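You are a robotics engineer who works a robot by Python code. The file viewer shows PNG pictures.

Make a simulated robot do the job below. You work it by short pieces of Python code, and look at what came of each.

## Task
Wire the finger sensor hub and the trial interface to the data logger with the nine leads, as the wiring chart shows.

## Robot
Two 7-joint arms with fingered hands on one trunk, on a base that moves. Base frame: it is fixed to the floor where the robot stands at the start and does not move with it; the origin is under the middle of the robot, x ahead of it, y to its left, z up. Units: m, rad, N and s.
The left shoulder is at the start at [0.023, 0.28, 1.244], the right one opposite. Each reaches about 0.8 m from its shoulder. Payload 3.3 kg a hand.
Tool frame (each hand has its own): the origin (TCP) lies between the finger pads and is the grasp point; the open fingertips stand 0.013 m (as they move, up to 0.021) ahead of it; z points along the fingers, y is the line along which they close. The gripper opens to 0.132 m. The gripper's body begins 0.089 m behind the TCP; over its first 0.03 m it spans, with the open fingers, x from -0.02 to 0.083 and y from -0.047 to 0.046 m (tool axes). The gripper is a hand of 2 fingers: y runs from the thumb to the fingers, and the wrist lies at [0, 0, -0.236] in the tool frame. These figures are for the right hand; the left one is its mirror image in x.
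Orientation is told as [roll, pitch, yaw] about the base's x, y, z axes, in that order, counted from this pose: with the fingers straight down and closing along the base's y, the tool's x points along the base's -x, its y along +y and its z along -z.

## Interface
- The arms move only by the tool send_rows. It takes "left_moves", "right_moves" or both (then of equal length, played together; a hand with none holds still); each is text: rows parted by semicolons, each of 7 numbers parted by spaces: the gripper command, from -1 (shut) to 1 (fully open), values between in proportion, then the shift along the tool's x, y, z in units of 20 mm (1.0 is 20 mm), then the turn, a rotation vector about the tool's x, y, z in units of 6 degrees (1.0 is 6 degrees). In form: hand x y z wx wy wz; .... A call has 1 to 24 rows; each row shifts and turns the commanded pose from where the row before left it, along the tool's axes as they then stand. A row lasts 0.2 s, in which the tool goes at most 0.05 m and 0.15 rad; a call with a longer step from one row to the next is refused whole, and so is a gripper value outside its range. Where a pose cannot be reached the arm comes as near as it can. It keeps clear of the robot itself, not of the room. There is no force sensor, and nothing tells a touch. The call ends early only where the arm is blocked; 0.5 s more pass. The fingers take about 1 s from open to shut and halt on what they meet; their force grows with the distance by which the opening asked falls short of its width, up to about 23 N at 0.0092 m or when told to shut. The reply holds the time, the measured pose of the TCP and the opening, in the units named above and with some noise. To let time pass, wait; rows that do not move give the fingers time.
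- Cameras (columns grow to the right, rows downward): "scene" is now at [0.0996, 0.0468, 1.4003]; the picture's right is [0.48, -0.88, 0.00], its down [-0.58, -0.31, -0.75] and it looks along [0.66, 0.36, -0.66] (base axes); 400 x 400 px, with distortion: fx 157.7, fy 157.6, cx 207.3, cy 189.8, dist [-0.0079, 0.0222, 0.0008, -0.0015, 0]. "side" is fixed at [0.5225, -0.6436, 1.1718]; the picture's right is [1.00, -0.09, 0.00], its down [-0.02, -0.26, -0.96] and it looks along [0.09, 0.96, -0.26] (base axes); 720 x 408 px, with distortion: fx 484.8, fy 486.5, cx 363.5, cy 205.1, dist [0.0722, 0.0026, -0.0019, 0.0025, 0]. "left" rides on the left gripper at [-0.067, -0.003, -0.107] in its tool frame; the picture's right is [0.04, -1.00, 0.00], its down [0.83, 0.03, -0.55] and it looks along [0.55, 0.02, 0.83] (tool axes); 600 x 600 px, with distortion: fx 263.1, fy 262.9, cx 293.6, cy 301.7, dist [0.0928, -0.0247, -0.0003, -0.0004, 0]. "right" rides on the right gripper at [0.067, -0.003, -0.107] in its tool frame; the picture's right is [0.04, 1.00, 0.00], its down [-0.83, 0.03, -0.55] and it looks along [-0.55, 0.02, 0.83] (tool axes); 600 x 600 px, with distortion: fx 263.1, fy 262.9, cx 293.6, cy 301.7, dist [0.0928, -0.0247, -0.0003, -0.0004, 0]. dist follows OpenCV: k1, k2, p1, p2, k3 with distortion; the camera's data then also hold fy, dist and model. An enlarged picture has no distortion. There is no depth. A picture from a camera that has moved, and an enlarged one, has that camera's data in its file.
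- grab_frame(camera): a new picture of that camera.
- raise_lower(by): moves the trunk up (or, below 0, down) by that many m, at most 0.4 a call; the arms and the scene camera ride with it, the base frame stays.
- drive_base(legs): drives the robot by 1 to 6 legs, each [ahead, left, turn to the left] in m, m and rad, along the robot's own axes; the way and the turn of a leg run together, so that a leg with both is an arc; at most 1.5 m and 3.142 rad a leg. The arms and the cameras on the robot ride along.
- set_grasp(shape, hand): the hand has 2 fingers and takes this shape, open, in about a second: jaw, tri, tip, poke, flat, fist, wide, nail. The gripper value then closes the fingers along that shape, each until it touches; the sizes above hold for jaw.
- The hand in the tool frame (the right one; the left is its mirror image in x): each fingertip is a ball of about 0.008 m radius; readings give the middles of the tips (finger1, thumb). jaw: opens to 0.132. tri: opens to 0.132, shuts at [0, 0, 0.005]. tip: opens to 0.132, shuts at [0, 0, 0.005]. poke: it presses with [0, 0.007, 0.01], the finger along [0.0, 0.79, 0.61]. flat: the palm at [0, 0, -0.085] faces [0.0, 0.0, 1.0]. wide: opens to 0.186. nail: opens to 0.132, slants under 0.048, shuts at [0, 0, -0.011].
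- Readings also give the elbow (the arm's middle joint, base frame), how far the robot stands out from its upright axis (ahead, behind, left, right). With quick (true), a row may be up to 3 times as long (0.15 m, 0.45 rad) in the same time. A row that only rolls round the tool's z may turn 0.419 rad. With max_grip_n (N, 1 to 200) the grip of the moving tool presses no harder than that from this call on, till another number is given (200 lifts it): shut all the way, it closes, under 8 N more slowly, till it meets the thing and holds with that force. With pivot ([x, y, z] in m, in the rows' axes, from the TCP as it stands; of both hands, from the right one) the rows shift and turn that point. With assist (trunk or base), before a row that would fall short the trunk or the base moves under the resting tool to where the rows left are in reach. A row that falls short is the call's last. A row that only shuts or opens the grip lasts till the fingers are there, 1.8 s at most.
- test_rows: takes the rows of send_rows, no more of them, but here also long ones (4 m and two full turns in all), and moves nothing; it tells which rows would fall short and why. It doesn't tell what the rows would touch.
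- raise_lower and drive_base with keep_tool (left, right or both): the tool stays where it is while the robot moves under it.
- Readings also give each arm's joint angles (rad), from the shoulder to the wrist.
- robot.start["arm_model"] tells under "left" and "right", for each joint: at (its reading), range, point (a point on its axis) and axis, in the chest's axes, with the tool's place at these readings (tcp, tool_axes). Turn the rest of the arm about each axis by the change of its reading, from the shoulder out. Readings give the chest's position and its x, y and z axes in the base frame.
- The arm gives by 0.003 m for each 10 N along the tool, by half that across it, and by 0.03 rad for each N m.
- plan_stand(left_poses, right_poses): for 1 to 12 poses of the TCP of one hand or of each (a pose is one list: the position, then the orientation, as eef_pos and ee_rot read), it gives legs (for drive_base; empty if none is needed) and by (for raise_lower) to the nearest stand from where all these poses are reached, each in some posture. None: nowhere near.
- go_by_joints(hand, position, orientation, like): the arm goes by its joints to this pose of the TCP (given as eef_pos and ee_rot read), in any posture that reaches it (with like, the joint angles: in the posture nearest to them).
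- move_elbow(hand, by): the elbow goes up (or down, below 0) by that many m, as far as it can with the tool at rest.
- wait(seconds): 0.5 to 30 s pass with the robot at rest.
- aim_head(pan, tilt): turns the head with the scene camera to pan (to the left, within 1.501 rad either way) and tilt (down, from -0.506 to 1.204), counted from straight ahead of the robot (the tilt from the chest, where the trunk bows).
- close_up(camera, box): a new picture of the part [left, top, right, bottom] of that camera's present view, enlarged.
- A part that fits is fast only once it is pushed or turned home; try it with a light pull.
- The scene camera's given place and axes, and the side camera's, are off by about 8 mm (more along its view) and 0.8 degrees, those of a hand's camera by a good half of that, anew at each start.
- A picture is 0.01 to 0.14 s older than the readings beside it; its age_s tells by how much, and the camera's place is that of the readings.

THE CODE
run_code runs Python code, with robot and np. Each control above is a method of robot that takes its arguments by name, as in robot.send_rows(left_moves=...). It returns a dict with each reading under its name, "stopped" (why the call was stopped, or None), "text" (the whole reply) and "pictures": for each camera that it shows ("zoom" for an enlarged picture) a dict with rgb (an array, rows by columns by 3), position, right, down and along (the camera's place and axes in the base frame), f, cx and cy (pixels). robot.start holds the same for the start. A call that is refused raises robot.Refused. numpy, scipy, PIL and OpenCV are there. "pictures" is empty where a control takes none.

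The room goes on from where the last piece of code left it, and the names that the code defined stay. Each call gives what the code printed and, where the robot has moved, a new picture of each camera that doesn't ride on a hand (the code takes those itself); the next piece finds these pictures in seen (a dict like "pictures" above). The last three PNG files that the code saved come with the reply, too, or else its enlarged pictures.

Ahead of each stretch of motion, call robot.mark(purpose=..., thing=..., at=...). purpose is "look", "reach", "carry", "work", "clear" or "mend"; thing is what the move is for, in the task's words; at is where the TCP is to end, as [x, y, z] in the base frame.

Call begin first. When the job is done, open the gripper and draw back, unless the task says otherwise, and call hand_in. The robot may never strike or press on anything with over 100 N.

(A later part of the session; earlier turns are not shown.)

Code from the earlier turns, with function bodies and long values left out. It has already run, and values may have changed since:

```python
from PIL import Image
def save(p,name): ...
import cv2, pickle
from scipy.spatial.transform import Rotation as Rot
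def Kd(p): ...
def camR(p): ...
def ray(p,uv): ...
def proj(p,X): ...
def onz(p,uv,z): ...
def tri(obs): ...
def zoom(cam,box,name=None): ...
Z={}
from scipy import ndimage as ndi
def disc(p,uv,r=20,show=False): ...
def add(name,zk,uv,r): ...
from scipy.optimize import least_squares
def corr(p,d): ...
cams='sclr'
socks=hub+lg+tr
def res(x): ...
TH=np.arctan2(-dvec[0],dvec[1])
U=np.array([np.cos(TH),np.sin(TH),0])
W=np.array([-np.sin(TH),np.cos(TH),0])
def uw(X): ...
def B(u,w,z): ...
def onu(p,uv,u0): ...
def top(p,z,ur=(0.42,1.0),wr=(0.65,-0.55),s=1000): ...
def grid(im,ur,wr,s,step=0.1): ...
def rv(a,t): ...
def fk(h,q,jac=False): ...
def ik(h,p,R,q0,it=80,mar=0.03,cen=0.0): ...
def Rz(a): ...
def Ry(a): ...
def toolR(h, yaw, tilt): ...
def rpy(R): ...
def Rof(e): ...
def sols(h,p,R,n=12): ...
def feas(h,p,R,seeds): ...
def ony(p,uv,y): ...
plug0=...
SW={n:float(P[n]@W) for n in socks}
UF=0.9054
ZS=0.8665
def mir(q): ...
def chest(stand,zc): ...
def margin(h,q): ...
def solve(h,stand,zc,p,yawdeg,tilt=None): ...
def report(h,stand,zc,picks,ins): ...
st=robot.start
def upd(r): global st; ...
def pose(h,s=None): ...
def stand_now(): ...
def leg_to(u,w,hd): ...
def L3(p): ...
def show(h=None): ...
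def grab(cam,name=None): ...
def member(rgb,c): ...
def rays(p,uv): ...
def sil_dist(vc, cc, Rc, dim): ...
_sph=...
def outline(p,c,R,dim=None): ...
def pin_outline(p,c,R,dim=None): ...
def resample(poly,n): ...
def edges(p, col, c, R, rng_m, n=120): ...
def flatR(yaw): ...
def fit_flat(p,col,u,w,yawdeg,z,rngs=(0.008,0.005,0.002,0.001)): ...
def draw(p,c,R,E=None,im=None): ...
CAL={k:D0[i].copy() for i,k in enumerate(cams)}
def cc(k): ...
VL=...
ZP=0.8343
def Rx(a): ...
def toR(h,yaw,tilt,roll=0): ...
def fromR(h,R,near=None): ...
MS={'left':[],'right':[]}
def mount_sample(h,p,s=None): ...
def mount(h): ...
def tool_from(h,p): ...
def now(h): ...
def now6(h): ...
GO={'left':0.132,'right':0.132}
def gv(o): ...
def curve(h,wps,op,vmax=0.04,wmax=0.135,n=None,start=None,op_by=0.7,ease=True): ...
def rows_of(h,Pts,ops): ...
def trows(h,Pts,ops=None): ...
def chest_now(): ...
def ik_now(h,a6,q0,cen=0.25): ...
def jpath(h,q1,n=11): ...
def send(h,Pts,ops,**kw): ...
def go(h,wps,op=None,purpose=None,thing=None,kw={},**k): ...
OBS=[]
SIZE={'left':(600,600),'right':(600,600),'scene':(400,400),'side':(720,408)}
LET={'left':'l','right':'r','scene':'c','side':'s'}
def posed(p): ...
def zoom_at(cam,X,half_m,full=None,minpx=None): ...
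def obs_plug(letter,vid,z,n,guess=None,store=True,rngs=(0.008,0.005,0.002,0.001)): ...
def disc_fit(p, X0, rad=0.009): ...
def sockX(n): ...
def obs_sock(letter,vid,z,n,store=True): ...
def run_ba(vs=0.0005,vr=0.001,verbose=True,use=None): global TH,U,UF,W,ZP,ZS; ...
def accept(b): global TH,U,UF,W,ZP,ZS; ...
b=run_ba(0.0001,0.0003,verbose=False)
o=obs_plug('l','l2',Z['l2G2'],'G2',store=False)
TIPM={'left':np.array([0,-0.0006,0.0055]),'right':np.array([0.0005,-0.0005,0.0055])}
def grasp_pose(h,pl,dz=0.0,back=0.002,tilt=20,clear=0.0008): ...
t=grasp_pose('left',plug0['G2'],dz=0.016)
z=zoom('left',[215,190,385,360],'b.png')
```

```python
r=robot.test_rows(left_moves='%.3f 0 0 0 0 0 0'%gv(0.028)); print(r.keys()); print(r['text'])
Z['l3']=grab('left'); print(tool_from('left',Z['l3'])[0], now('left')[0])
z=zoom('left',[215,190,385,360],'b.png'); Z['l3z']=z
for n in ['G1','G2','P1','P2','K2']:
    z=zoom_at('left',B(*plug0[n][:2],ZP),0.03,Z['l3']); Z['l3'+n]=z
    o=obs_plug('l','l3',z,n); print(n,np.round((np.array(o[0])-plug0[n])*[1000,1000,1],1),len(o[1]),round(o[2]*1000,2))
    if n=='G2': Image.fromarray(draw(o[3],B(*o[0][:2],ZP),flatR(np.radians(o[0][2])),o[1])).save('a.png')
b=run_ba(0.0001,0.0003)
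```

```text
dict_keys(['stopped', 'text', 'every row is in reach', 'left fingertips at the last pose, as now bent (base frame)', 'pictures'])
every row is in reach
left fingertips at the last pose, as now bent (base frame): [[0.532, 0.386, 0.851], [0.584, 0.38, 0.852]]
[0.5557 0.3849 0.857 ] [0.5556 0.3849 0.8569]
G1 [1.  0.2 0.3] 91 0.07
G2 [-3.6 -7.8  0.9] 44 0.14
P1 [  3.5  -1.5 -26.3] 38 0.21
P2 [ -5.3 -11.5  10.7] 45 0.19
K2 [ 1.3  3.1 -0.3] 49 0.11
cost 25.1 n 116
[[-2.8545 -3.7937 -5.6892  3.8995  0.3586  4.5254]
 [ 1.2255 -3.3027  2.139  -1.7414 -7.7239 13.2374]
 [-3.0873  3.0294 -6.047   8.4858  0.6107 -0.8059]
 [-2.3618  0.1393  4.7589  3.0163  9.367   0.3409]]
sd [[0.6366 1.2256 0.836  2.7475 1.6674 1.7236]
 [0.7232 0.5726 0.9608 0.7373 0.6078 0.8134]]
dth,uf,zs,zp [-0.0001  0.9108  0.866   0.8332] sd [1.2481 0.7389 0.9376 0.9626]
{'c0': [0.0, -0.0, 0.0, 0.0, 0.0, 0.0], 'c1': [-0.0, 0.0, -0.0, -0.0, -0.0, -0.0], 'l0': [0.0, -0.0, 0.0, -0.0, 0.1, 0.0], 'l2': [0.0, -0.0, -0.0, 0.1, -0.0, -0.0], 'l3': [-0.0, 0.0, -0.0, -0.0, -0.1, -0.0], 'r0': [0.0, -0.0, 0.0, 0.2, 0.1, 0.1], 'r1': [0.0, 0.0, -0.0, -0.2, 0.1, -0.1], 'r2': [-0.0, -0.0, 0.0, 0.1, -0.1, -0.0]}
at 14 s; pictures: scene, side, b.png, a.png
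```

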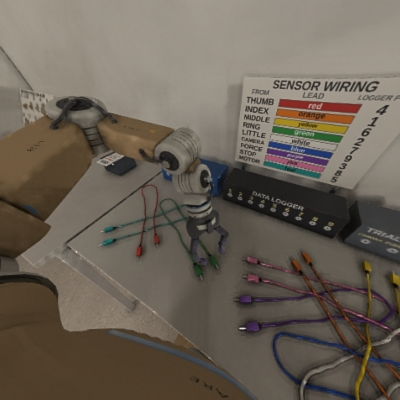

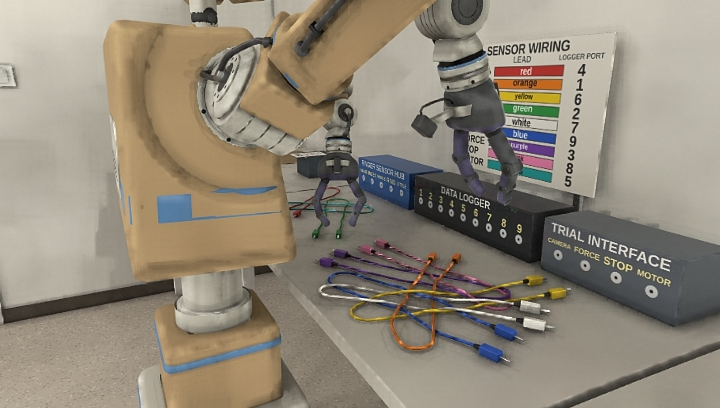

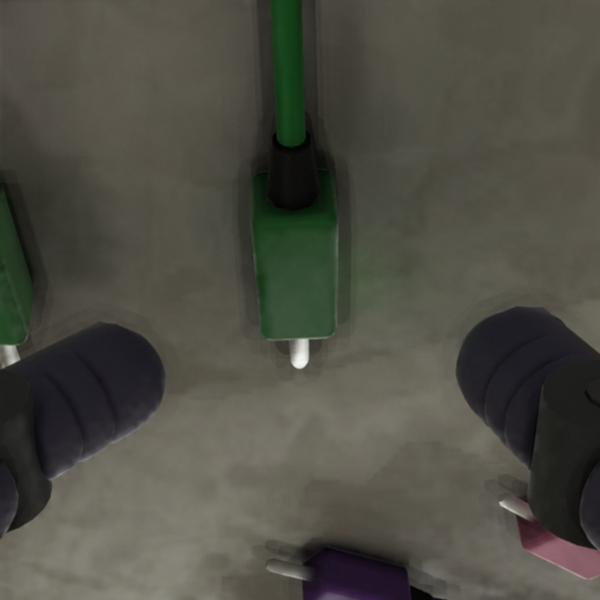

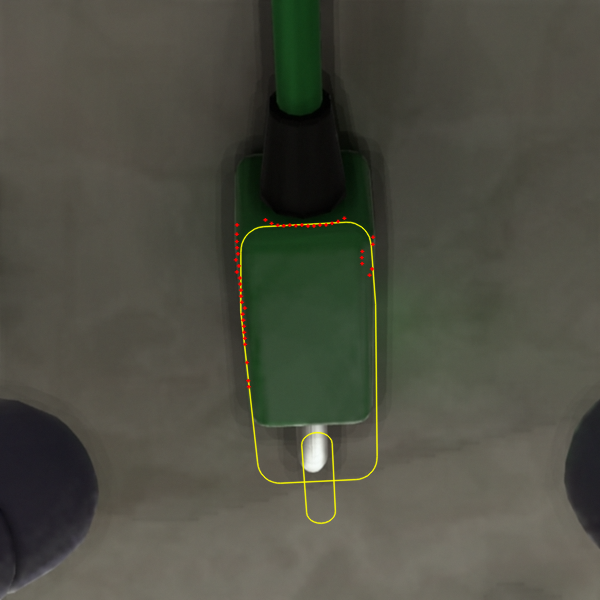

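```python
RGB0={'R':(160,35,32),'O':(175,85,25),'Y':(170,140,20),'G':(38,95,42),'T':(25,110,105),'B':(28,62,135),'P':(85,45,115),'K':(165,85,120)}
def chroma(im): 
    s=im.sum(-1,keepdims=True); return (im-s/3)/(s+25)
def score(p,col,c,R):
    im=cv2.GaussianBlur(p['rgb'].astype('f4'),(0,0),0.9); o=outline(p,c,R)
    msk=np.zeros(im.shape[:2],'u1'); cv2.fillConvexPoly(msk,o.astype('i4'),1)
    if msk.sum()<20: return np.zeros(im.shape[:2],'f4')
    if col=='W':
        g=im.min(2); ring=(cv2.dilate(msk,np.ones((25,25),'u1'))>0)&(msk==0)
        lo=np.percentile(g[ring],40); hi=np.percentile(g[msk>0],55)
        return (((g-lo)/max(hi-lo,10))*(np.linalg.norm(chroma(im),axis=2)<0.07)).astype('f4')
    ch=chroma(im); bg=np.array([0.015,0.005,-0.02]); d=chroma(np.array(RGB0[col],'f4'))-bg; d/=np.linalg.norm(d)
    s=(ch-bg)@d; perp=np.linalg.norm((ch-bg)-s[...,None]*d,axis=2); s=s-1.2*np.maximum(perp-0.015,0)
    return (s/max(np.percentile(s[msk>0],50),0.04)).astype('f4')
def occl(p,c,R,x,tips=None):
    a=np.linspace(0,2*np.pi,16,endpoint=False); bad=np.zeros(len(x),bool); polys=[]
    camp=(p['position']-c)@R
    if camp[0]<-0.014: polys.append(np.vstack([np.c_[np.full(16,xx),rr*np.cos(a),rr*np.sin(a)] for xx,rr in((-0.014,0.0052),(-0.026,0.004))])@R.T+c)
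    if camp[0]>0.014: polys.append(np.vstack([np.c_[np.full(16,xx),0.0025*np.cos(a),0.0025*np.sin(a)] for xx in(0.014,0.028)])@R.T+c)
    for t in (tips if tips is not None else []): polys.append(t+_sph[::3]*0.0088)
    for X in polys:
        hull=cv2.convexHull(proj(p,X).astype('f4')); bad|=np.array([cv2.pointPolygonTest(hull,(float(q[0]),float(q[1])),False)>=0 for q in x])
    return bad
def edges(p,col,c,R,rng_m,n=120,tips=None,thr=0.35):
    x,nn=resample(outline(p,c,R),n); sc=p['f']/((c-p['position'])@camR(p)[:,2]); rp=max(rng_m*sc,4)
    ts=np.arange(-rp-3,rp+3.01,0.5); XY=(x[:,None]+ts[None,:,None]*nn[:,None]).astype('f4')
    im=cv2.GaussianBlur(p['rgb'].astype('f4'),(0,0),0.8)
    prof=cv2.remap(im,XY[...,0],XY[...,1],cv2.INTER_LINEAR,borderMode=cv2.BORDER_REPLICATE)
    H_,W_=im.shape[:2]; ok=(x[:,0]>3)&(x[:,0]<W_-4)&(x[:,1]>3)&(x[:,1]<H_-4)&~occl(p,c,R,x,tips)
    g=np.maximum(-np.gradient(prof.max(2),axis=1),0)+0.5*np.linalg.norm(np.gradient(prof,axis=1),axis=2); out=[]
    m=(cv2.remap(score(p,col,c,R),XY[...,0],XY[...,1],cv2.INTER_LINEAR)>(0.5 if col=='W' else thr)).astype(float)
    cs=np.cumsum(m-0.5,axis=1); ext=int(max(6,2*0.0005*sc))
    for i in range(n):
        j=cs[i].argmax()
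        if not ok[i] or j<4 or j>len(ts)-6 or cs[i,j]<1.5: continue
        lo,hi=max(j-4,1),min(j+ext,len(ts)-1); k=lo+g[i,lo:hi].argmax()
        w=g[i,max(k-2,0):k+3]; t=(w*ts[max(k-2,0):k+3]).sum()/max(w.sum(),1e-6)
        out.append(x[i]+t*nn[i])
    return np.array(out).reshape(-1,2)
OBS[:]=[o for o in OBS if o[1] not in('l3','l2')]
ims=[]
for vid,ns in [('l2',['G1','G2','K1','K2','P1','P2','Y1']),('l3',['G1','G2','P1','P2','K2'])]:
  for n in ns:
    o=obs_plug('l',vid,Z[vid+n],n,rngs=(0.004,0.003,0.002,0.001)); print(vid,n,np.round((np.array(o[0])-plug0[n])*[1000,1000,1],1),len(o[1]),round(o[2]*1000,2))
    ims.append(cv2.resize(draw(o[3],B(*o[0][:2],ZP),flatR(np.radians(o[0][2])),o[1]),(400,400),interpolation=cv2.INTER_AREA))
Image.fromarray(np.vstack([np.hstack(ims[i:i+4]) for i in (0,4,8)])).save('a.png')
b=run_ba(0.0001,0.0003)
```

```text
l2 G1 [-0.2 -0.5  0.4] 104 0.02
l2 G2 [-0.2 -0.3 -0.1] 92 0.03
l2 K1 [-0.   0.1 -0.6] 111 0.02
l2 K2 [ 0.1 -0.2 -0.3] 111 0.09
l2 P1 [0.4 0.4 0.1] 112 0.08
l2 P2 [ 0.9  0.9 -1.1] 112 0.15
l2 Y1 [-0.5  2.3 14.7] 86 0.11
l3 G1 [ 0.8 -0.1  0.4] 101 0.03
l3 G2 [0.6 0.5 0.1] 86 0.03
l3 P1 [1.9 3.  0.2] 112 0.07
l3 P2 [3.3 4.6 0.7] 112 0.16
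l3 K2 [ 1.   2.3 -0.9] 52 0.08
cost 32.1 n 121
[[-2.1091 -3.3869 -5.595   3.8649 -0.2363  4.4558]
 [ 1.1962 -3.4206  2.3335 -2.0994 -8.0699 12.9035]
 [-2.8372  1.1608 -7.306   2.2345 -0.7002 -1.1952]
 [-2.1224  0.0687  5.346   2.9878  9.5161 -0.0737]]
sd [[0.5714 0.9226 0.702  1.5856 1.3954 1.1422]
 [0.6355 0.5579 0.894  0.7266 0.5992 0.7779]]
dth,uf,zs,zp [0.0006 0.9113 0.8654 0.8326] sd [1.1931 0.7031 0.8837 0.9122]
{'c0': [0.0, -0.0, 0.0, 0.0, 0.0, 0.0], 'c1': [-0.0, 0.0, -0.0, -0.0, -0.0, -0.0], 'l0': [0.0, -0.0, 0.0, -0.0, 0.1, 0.1], 'l2': [0.0, -0.1, 0.0, 0.3, -0.0, -0.1], 'l3': [-0.1, 0.1, -0.0, -0.3, -0.1, 0.0], 'r0': [0.0, -0.0, 0.0, 0.2, 0.1, 0.1], 'r1': [0.0, 0.1, -0.0, -0.3, 0.1, -0.1], 'r2': [-0.0, -0.0, 0.0, 0.1, -0.2, -0.0]}
at 14 s; pictures: a.png
```

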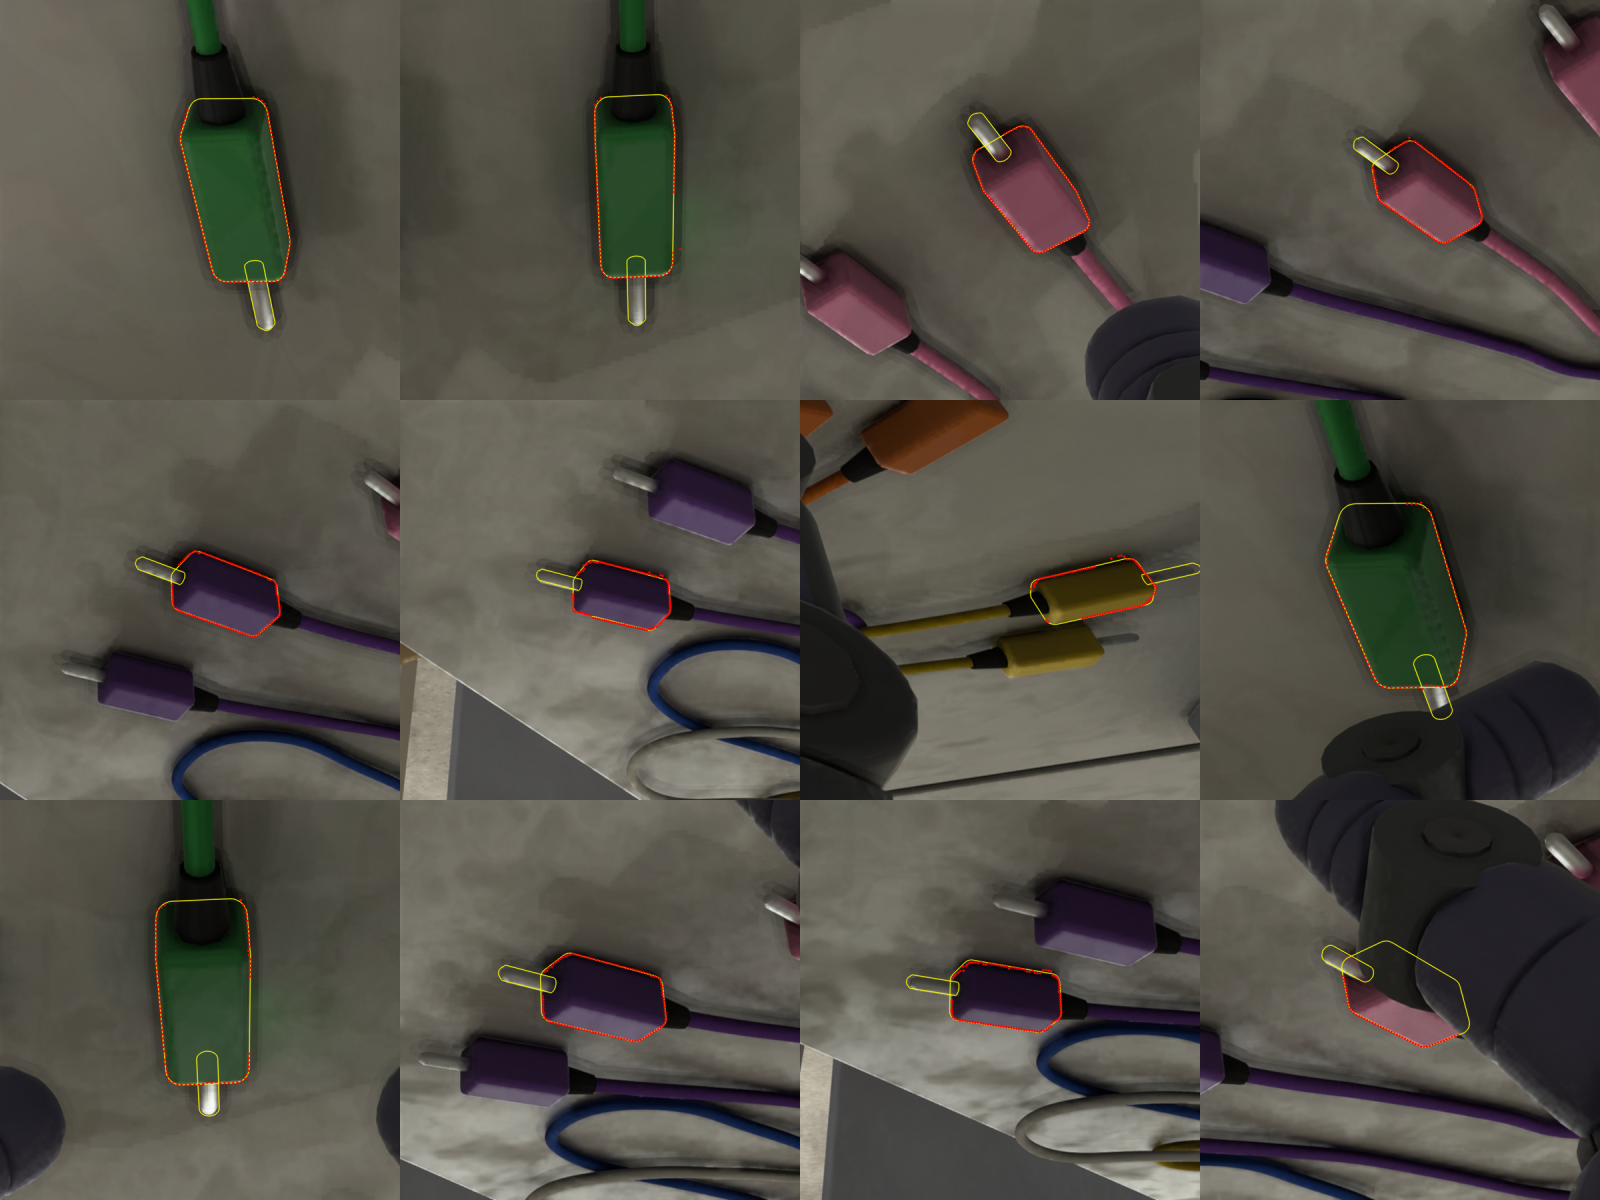

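```python
accept(b)
def tips_world(h,p,tips=None):
    tp,R=tool_from(h,p); return np.array([tp+R@np.array(t) for t in (tips or st[h+'_fingertips'])])
def draw_tips(p,tw,im=None,r=0.008):
    im=p['rgb'].copy() if im is None else im
    for t in tw: cv2.polylines(im,[(cv2.convexHull(proj(p,t+_sph*r).astype('f4'))[:,0]*16).astype('i4')],True,(0,255,255),1,cv2.LINE_AA,4)
    return im
def gam(im,g=0.6): return (255*(im/255.)**g).astype('u1')
z=zoom('right',[215,215,385,385]); p=corr(z,CAL['r']); a1=draw_tips(p,tips_world('right',z),gam(z['rgb']))
z=Z['l2']; p=corr(z,CAL['l']); im=draw_tips(p,tips_world('left',z,[[0.0004,0.0736,0.0049],[-0.0008,-0.0753,0.0058]]),gam(z['rgb']))
a2=np.vstack([cv2.resize(im[270:345,75:225],(600,300),interpolation=cv2.INTER_CUBIC),cv2.resize(im[260:335,375:525],(600,300),interpolation=cv2.INTER_CUBIC)])
Image.fromarray(np.hstack([a1,a2])).save('a.png')
print(mount('left')[0],mount('right')[0],len(MS['left']))
```

```text
[-0.0667 -0.0027 -0.1072] [ 0.0673 -0.0031 -0.1074] 4
at 14 s; pictures: a.png
```

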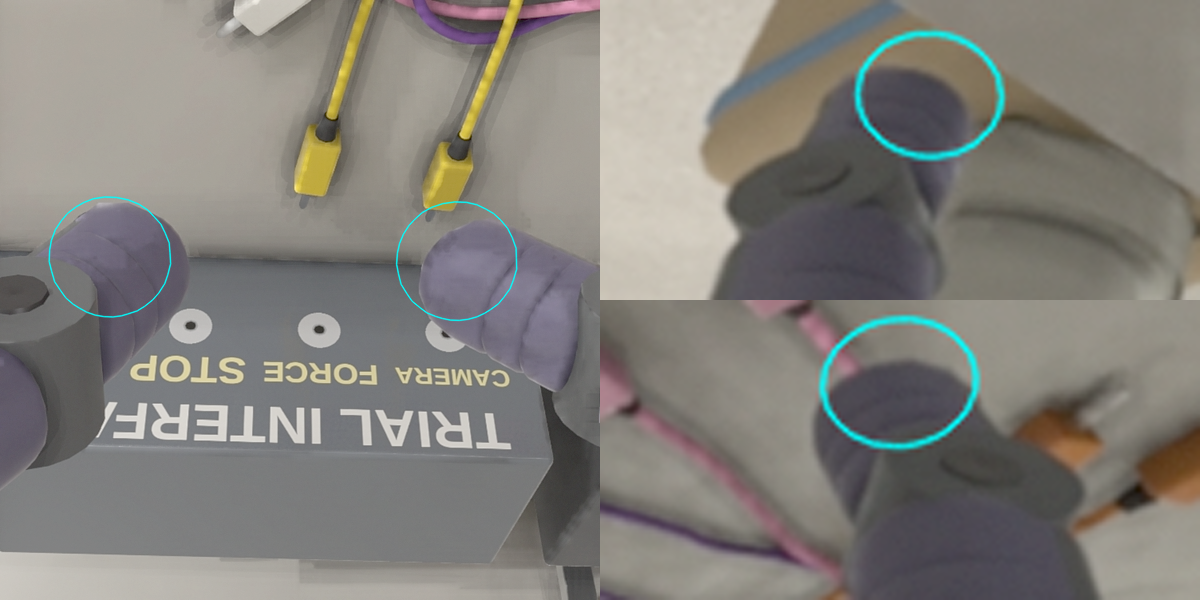

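```python
tw=np.array([[0.532,0.386,0.851],[0.584,0.38,0.852]])
z=zoom('left',[215,210,385,380]); p=corr(z,CAL['l']); a1=draw_tips(p,tw,gam(z['rgb']))
fs=grab('side'); z=zoom_at('side',tw.mean(0),0.04,fs); p=corr(z,CAL['s']); a2=draw_tips(p,tw,gam(z['rgb'],0.8))
for n in ['G1','G2']: draw(p,B(*plug0[n][:2],ZP),flatR(np.radians(plug0[n][2])),None,a2)
twr=tips_world('right',grab('right')); z=zoom_at('side',twr.mean(0),0.04,fs); p=corr(z,CAL['s']); a3=draw_tips(p,twr,gam(z['rgb'],0.8))
Image.fromarray(a1).save('a.png'); Image.fromarray(a2).save('b.png'); Image.fromarray(a3).save('c.png')
```

```text
at 14 s; pictures: a.png, b.png, c.png
```

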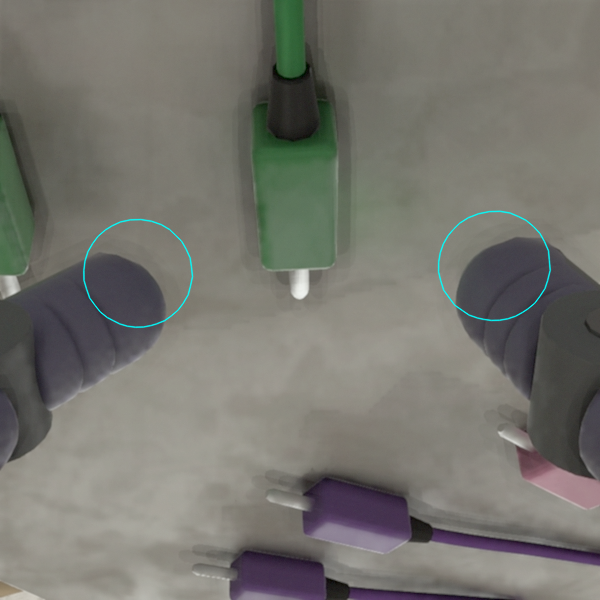

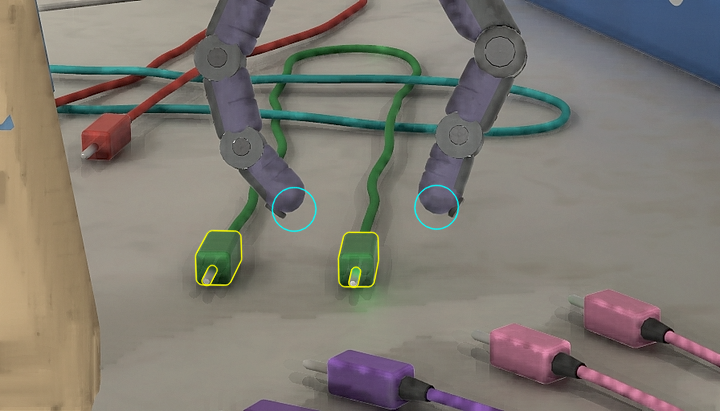

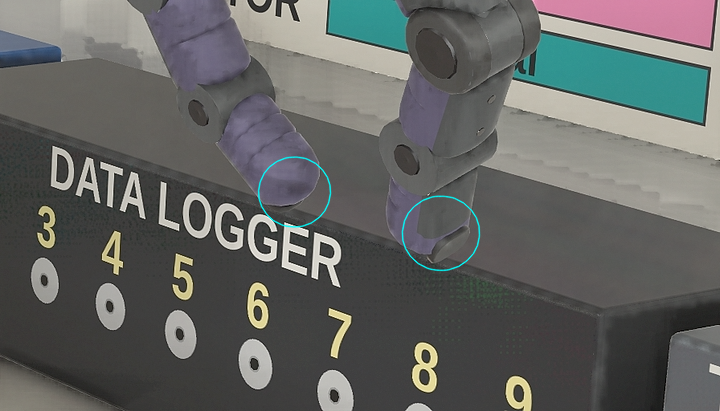

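```python
OBS[:]=[o for o in OBS if o[3] in socks]
AL=VL+[('r_boxes',['K1','K2','O1','O2','Y1','Y2','W1','W2']),('r_pile',['P1','P2','B1','B2']),('s_x2',['R1','R2','T1','T2','G1','G2']),('s_pile2',['W1','W2']),('c_pile',['R1','R2','T1','T2','G1','G2']),('c1_L',['R1','R2','T1','T2','G1','G2']),('r1_log',['K1','O1','O2'])]
AL+=[(v+n,[n]) for v,ns in [('l2',['G1','G2','K1','K2','P1','P2']),('l3',['G1','G2','P1','P2']),('r2',['B1','B2','Y1','Y2','O1','O2'])] for n in ns]+[('l1',['R1','R2','T1','T2','G1'])]
for n in ['W1','W2']:
    Z['r2'+n]=zoom_at('right',B(*plug0[n][:2],ZP),0.03); 
    o=obs_plug('r','r2',Z['r2'+n],n,guess=(plug0[n][0]+0.006,plug0[n][1],plug0[n][2]),rngs=(0.008,0.008,0.004,0.002,0.001)); plug0[n]=o[0]; print(n,o[0],len(o[1]),o[2])
for k,ns in AL:
    vid=k[:2] if k[1].isdigit() else k[0]+'0'
    for n in ns: o=obs_plug(k[0],vid,Z[k],n,rngs=(0.004,0.003,0.002,0.001))
b=run_ba(0.0001,0.0003)
print([(o[1],o[3],np.round(r_,1).tolist()) for o,r_ in zip(b['O'],b['res']) if np.linalg.norm(r_)>1.2])
```

```text
W1 (np.float64(0.7691305791023078), np.float64(-0.31011334748219027), np.float64(-46.63515499657589)) 94 0.00012731462490075734
W2 (np.float64(0.7361120434249463), np.float64(-0.350052303045096), np.float64(-54.44484774011645)) 79 0.0003568685556323316
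cost 31.4 n 124
[[-2.6022 -3.7764 -5.8291  3.5827 -0.0751  5.0776]
 [ 0.7217 -2.7942  2.0074 -1.7487 -7.563  13.1693]
 [-4.0062  1.0653 -7.5138  0.5425  1.9198  2.3185]
 [-2.1057 -0.1509  4.9918  3.2865  9.379   0.2467]]
sd [[0.7438 0.9291 0.718  1.5679 1.7103 1.5891]
 [0.6415 0.5709 0.9205 0.7549 0.6032 0.7887]]
dth,uf,zs,zp [-0.0004  0.9108  0.8654  0.8329] sd [1.1976 0.7497 0.886  0.92  ]
{'c0': [-0.0, -0.0, 0.0, 0.1, -0.0, 0.0], 'c1': [0.0, 0.0, -0.0, -0.1, 0.0, -0.0], 'l0': [0.0, -0.0, 0.0, -0.0, 0.1, 0.0], 'l2': [-0.0, -0.2, -0.0, 0.3, -0.0, -0.0], 'l3': [-0.0, 0.2, -0.0, -0.3, -0.0, 0.0], 'r0': [0.0, -0.0, 0.0, 0.1, 0.0, 0.2], 'r1': [0.0, 0.0, -0.0, -0.2, 0.2, -0.1], 'r2': [-0.0, -0.0, 0.0, 0.1, -0.2, -0.1]}
[('r0', 'O2', [-1.1, 1.0]), ('r1', 'O2', [-0.8, 1.1]), ('l2', 'K1', [1.2, 0.5]), ('l3', 'P2', [0.1, -1.8])]
at 14 s; pictures: 088_zoom.png, 090_zoom.png
```

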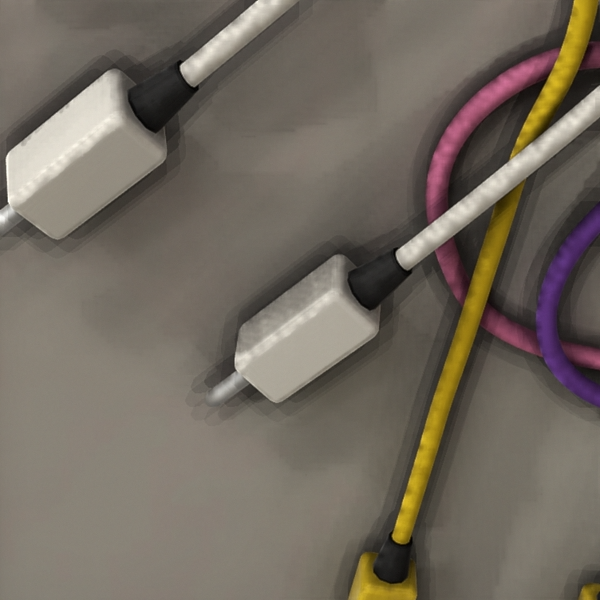

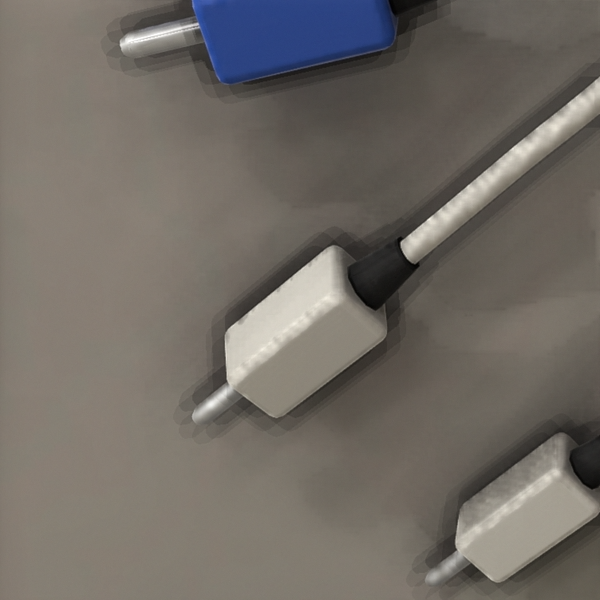

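```python
accept(b)
o=obs_plug('l','l3',Z['l3G2'],'G2',store=False,rngs=(0.003,0.002,0.001)); plug0['G2']=o[0]; print(o[0])
t=grasp_pose('left',plug0['G2'],dz=-0.001)
go('left',[t],op=0.028,purpose='reach',thing='green lead',n=3)
show('left')
def tipcheck(h,side=True):
    z=zoom(h,[235,220,365,350]); tw=tips_world(h,z); p=corr(z,CAL[h[0]]); a1=draw_tips(p,tw,gam(z['rgb']))
    Image.fromarray(a1).save('a.png')
    if side:
        z2=zoom_at('side',tw.mean(0),0.03); p=corr(z2,CAL['s']); a2=draw_tips(p,tw,gam(z2['rgb'],0.8)); Image.fromarray(a2).save('b.png')
    return z
z=tipcheck('left')
```

```text
(np.float64(0.6574096525169009), np.float64(0.144330668517673), np.float64(-118.46876164376131))
left 3 rows; at [   0.658     0.1465    0.8404 -118.2526   19.9557   -0.0185] err [-0.6869 -1.5282  1.086   0.2162 -0.0443 -0.0185] grip 0.0283
t 15.0 stand [0.358 0.011 0.514] chest [0.3409, 0.1427, 1.1439]
  left uw [0.6597 0.148  0.8392] rpy [0.0, 0.346, 1.465] grip 0.0283 q [1.747, 0.593, -1.822, 2.065, -1.075, 0.209, -0.581] tips [[-0.0003, 0.0215, 0.0053], [0.0, -0.023, 0.0049]]
at 15 s; pictures: scene, side, a.png, b.png
```

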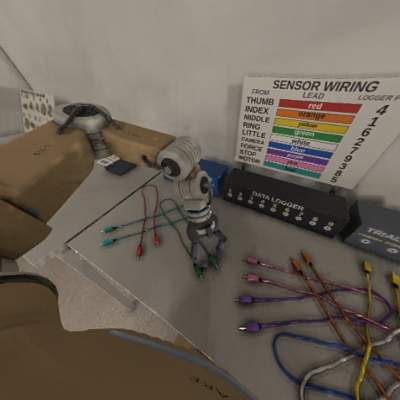

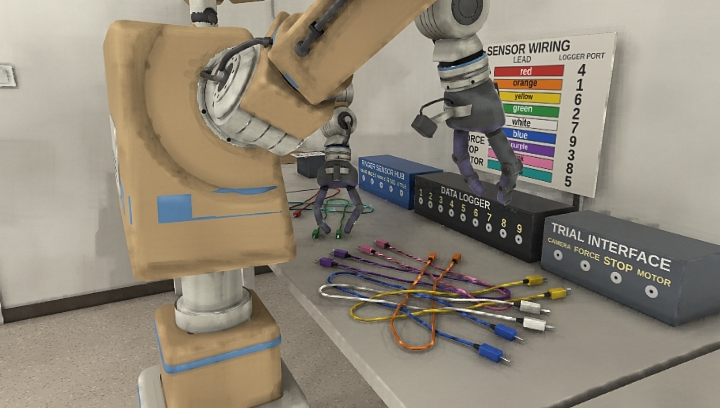

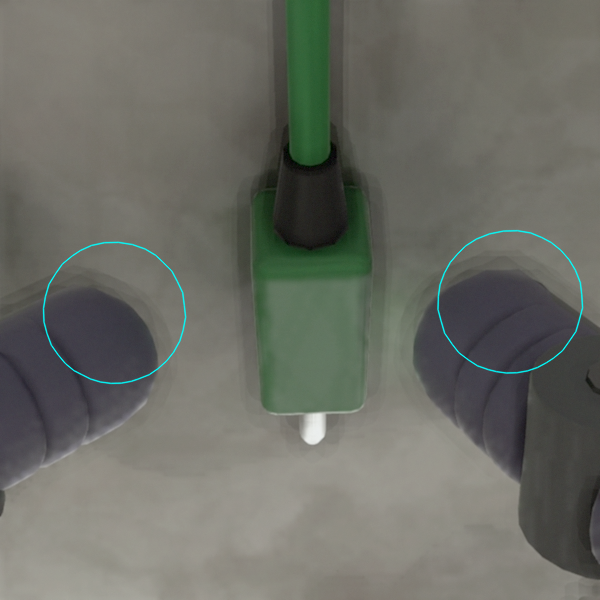

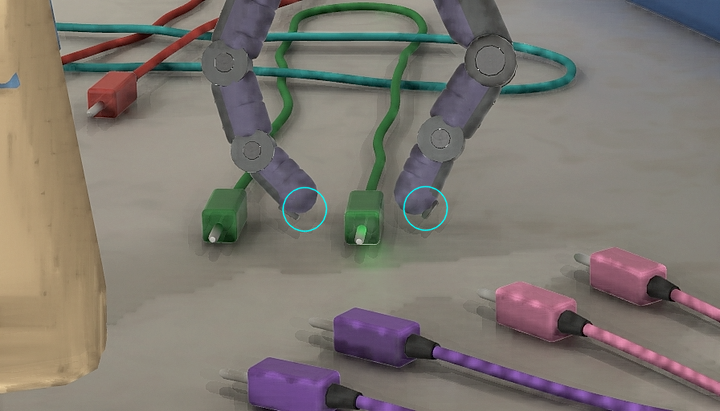

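```python
zs=zoom_at('side',tips_world('left',z).mean(0),0.03); pl_=corr(z,CAL['l']); ps_=corr(zs,CAL['s']); tp,R=tool_from('left',z)
for a,b_ in [((157,362),(317,194)),((414,345),(395,195))]:
    X,e=tri([(pl_,a),(ps_,b_)]); print(R.T@(X-tp)*1000,'height over table',(X[2]-(ZP-0.0065))*1000,e)
print('plug centre in tool',R.T@(B(*plug0['G2'][:2],ZP)-tp)*1000)
Image.fromarray(cv2.resize(gam(zs['rgb'],0.8)[130:270,240:480],None,fx=4,fy=4,interpolation=cv2.INTER_CUBIC)).save('a.png')
```

```text
[ 3.1312 16.5813 -0.0756] height over table 15.19899947540193 [np.float64(1.1961614482311252e-05), np.float64(1.1961614482187548e-05)]
[  2.363  -11.9789   0.2427] height over table 14.629052262558396 [np.float64(5.1952427786158066e-05), np.float64(5.195242778589027e-05)]
plug centre in tool [-0.499  -0.4696  7.8555]
at 15 s; pictures: a.png
```

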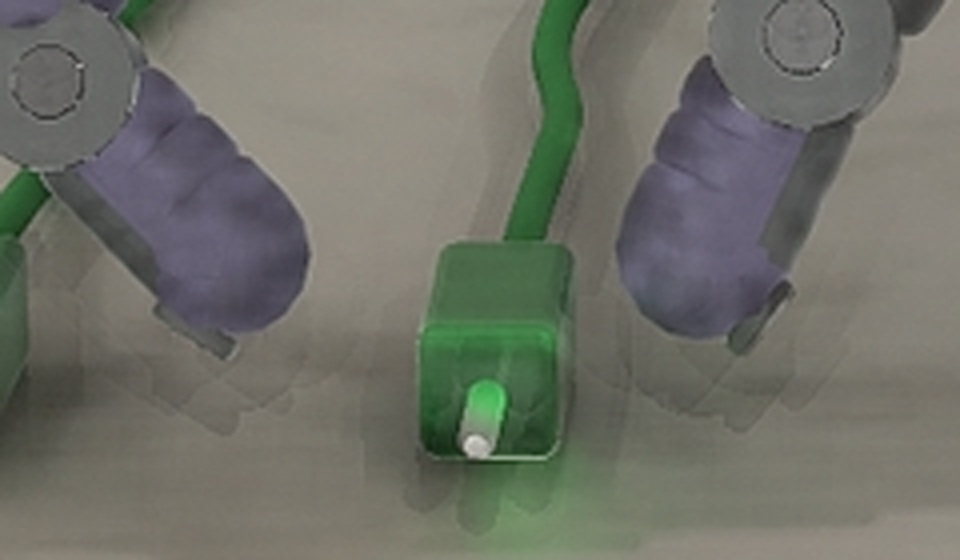

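```python
TIPM={'left':np.array([0.0027,0.0023,0.0001]),'right':np.array([0.001,0.0024,0.001])}
PADH=0.0098
def grasp_pose(h,pl,dz=0.0,back=0.002,tilt=20):
    u,w,y=pl[:3]; R=toR(h,y,tilt); gp=B(u,w,ZP-0.0065+PADH+dz)-back*flatR(np.radians(y))[:,0]
    return np.r_[uw(gp-R@TIPM[h]),y,tilt,0]
t=grasp_pose('left',plug0['G2'])
go('left',[t],op=0.028,purpose='reach',thing='green lead',n=1)
show('left')
z=tipcheck('left',side=False); zs=zoom_at('side',tips_world('left',z).mean(0),0.03)
Image.fromarray(cv2.resize(gam(zs['rgb'],0.8)[130:270,240:480],None,fx=4,fy=4,interpolation=cv2.INTER_CUBIC)).save('b.png')
```

```text
left 1 rows; at [   0.6633    0.1486    0.8352 -118.3069   19.9306   -0.0871] err [ 1.7391  1.3926 -0.1492  0.1618 -0.0694 -0.0871] grip 0.0287
t 15.4 stand [0.358 0.011 0.514] chest [0.3408, 0.1426, 1.144]
  left uw [0.6633 0.1477 0.8342] rpy [0.001, 0.348, 1.463] grip 0.0287 q [1.738, 0.592, -1.829, 2.042, -1.072, 0.208, -0.606] tips [[-0.0003, 0.0215, 0.0053], [0.0, -0.023, 0.0049]]
at 15 s; pictures: scene, side, a.png, b.png
```

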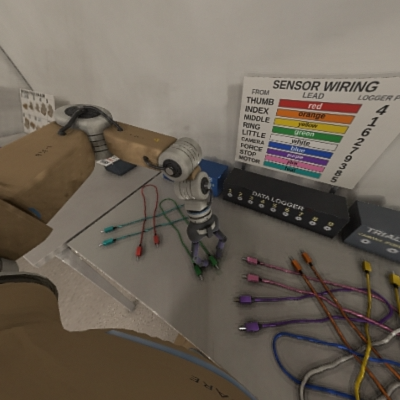

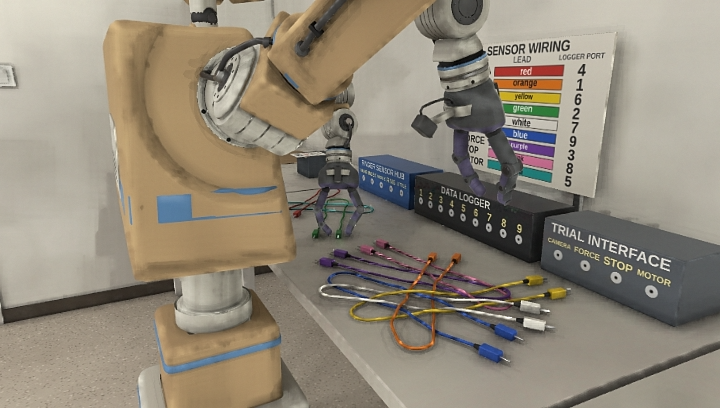

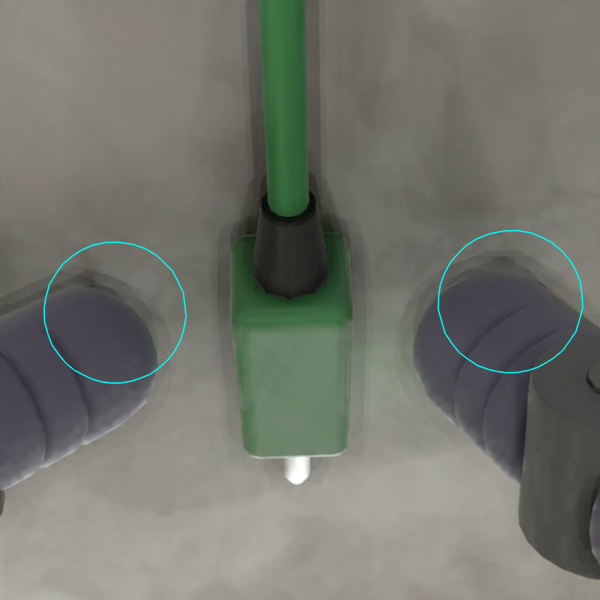

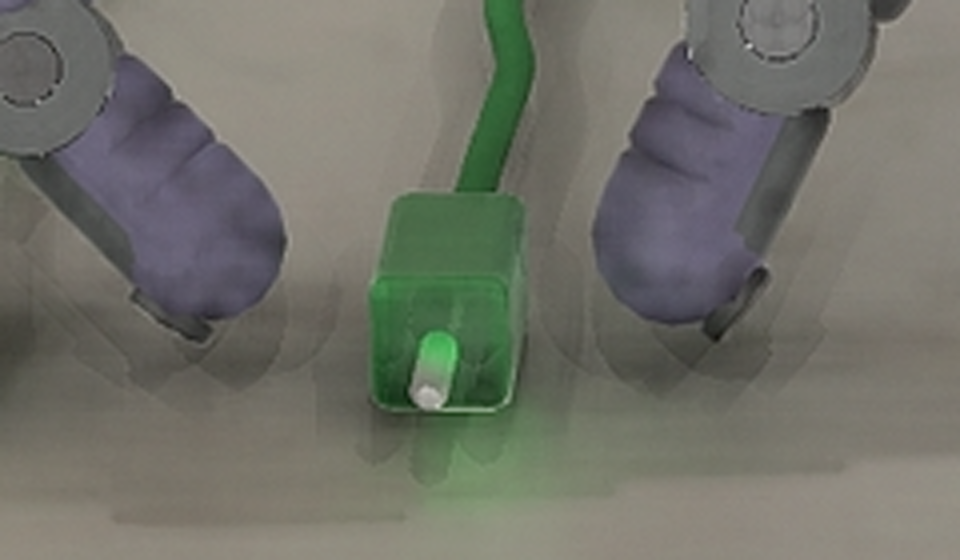

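```python
def grip(h,op,thing=None,purpose=None,**kw):
    if purpose: robot.mark(purpose=purpose,thing=thing,at=L3(now(h)[0]))
    a0=now6(h); r=upd(robot.send_rows(**{h+'_moves':'%.4f 0 0 0 0 0 0'%gv(op)},**kw)); GO[h]=op
    print('grip',st[h+'_grip_width'],st[h+'_fingertips'],'t',st['clock'],'moved',(now6(h)-a0)*[1000,1000,1000,1,1,1]); return r
r=grip('left',0.0); print(r['text'])
z=tipcheck('left',side=False); zs=zoom_at('side',tips_world('left',z).mean(0),0.03)
Image.fromarray(cv2.resize(gam(zs['rgb'],0.8)[130:270,240:480],None,fx=4,fy=4,interpolation=cv2.INTER_CUBIC)).save('b.png')
```

```text
grip 0.0149 [[-0.0004, 0.0157, 0.0044], [0.0001, -0.0156, 0.0051]] t 16.1 moved [-0.0232 -0.5758 -0.1603 -0.0576 -0.1967  0.2994]
clock: 16.1
left_eef_pos: [0.5589, 0.3873, 0.8351]
left_ee_rot: [-0.005, 0.346, 1.461]
left_grip_width: 0.0149
left_shape: jaw
left_fingertips: [[-0.0004, 0.0157, 0.0044], [0.0001, -0.0156, 0.0051]]
left_joint angles: [1.738, 0.59, -1.827, 2.042, -1.072, 0.206, -0.606]
left_elbow: [0.4317, 0.6371, 1.1687]
right_eef_pos: [0.7485, -0.0318, 1.0196]
right_ee_rot: [-0.001, -0.35, 0.383]
right_grip_width: 0.0297
right_shape: jaw
right_fingertips: [[0.001, 0.0227, 0.0058], [0.0001, -0.0237, 0.0052]]
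right_joint angles: [2.67, 0.972, -1.972, 2.51, -1.381, 0.384, 1.503]
right_elbow: [0.6432, -0.281, 1.2996]
left joints allow a turn about the tool's z of: [2.443, -3.665]
trunk travel left (down, up): [-0.426, 0.335]
robot x, y, heading: [0.3276, 0.145, 0.395]
stands out: [0.39, 0.299, 0.484, 0.575]
chest position: [0.3409, 0.1424, 1.144]
chest axes: [[0.9223, 0.3839, -0.0449], [-0.3843, 0.9232, 0.0007], [0.0417, 0.0166, 0.999]]
head pan, tilt: [0.496, 0.719]
at 16 s; pictures: scene, side, a.png, b.png
```

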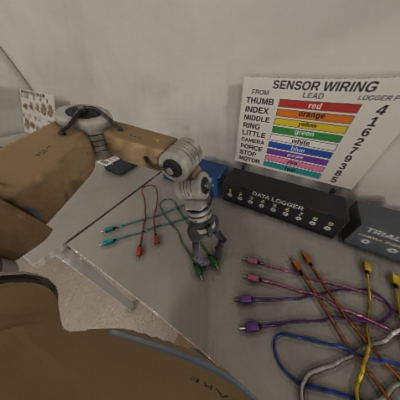

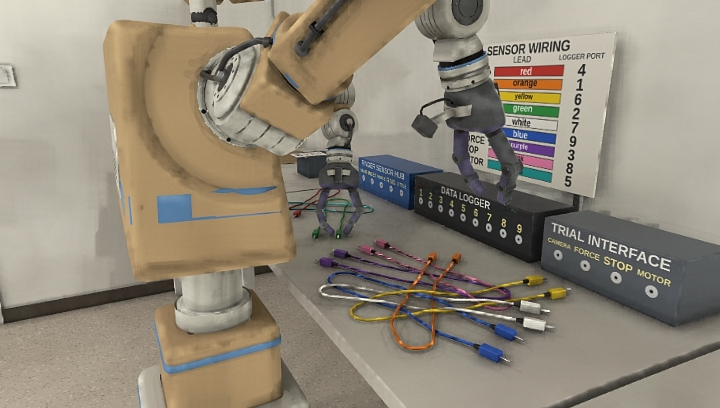

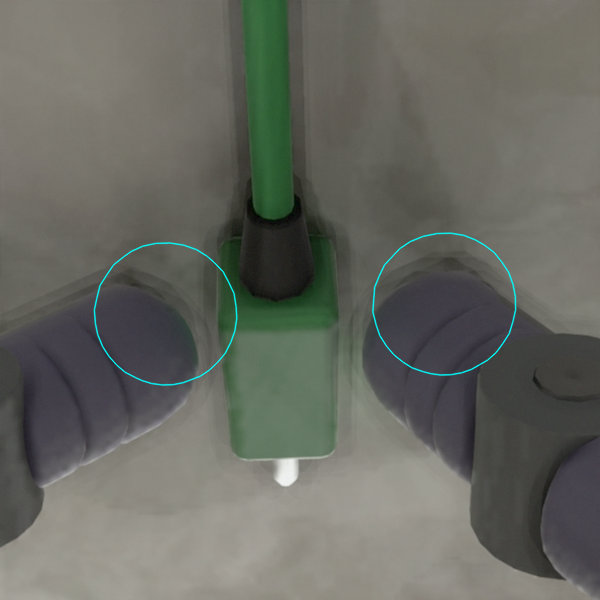

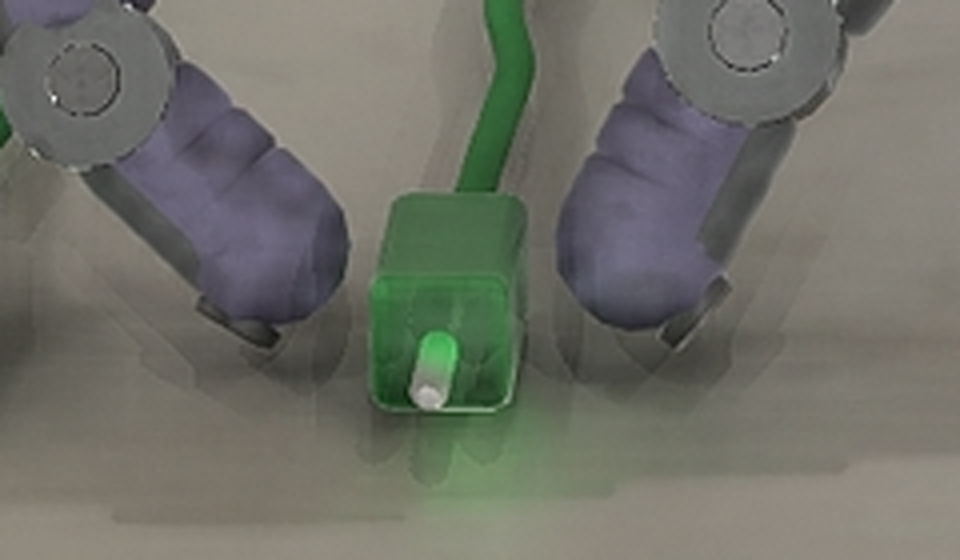

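```python
a0=now6('left'); r=upd(robot.wait(seconds=0.5)); print(st['left_grip_width'],st['left_fingertips'],st['clock'],(now6('left')-a0)*[1000,1000,1000,1,1,1])
z=tipcheck('left',side=False); zs=zoom_at('side',tips_world('left',z).mean(0),0.03)
Image.fromarray(cv2.resize(gam(zs['rgb'],0.8)[130:270,240:480],None,fx=4,fy=4,interpolation=cv2.INTER_CUBIC)).save('b.png')
```

```text
0.0098 [[0.0006, 0.0119, 0.0053], [-0.0008, -0.0118, 0.0038]] 16.6 [-0.3212  0.266  -0.4802  0.0338  0.0068 -0.0214]
at 17 s; pictures: scene, side, a.png, b.png
```

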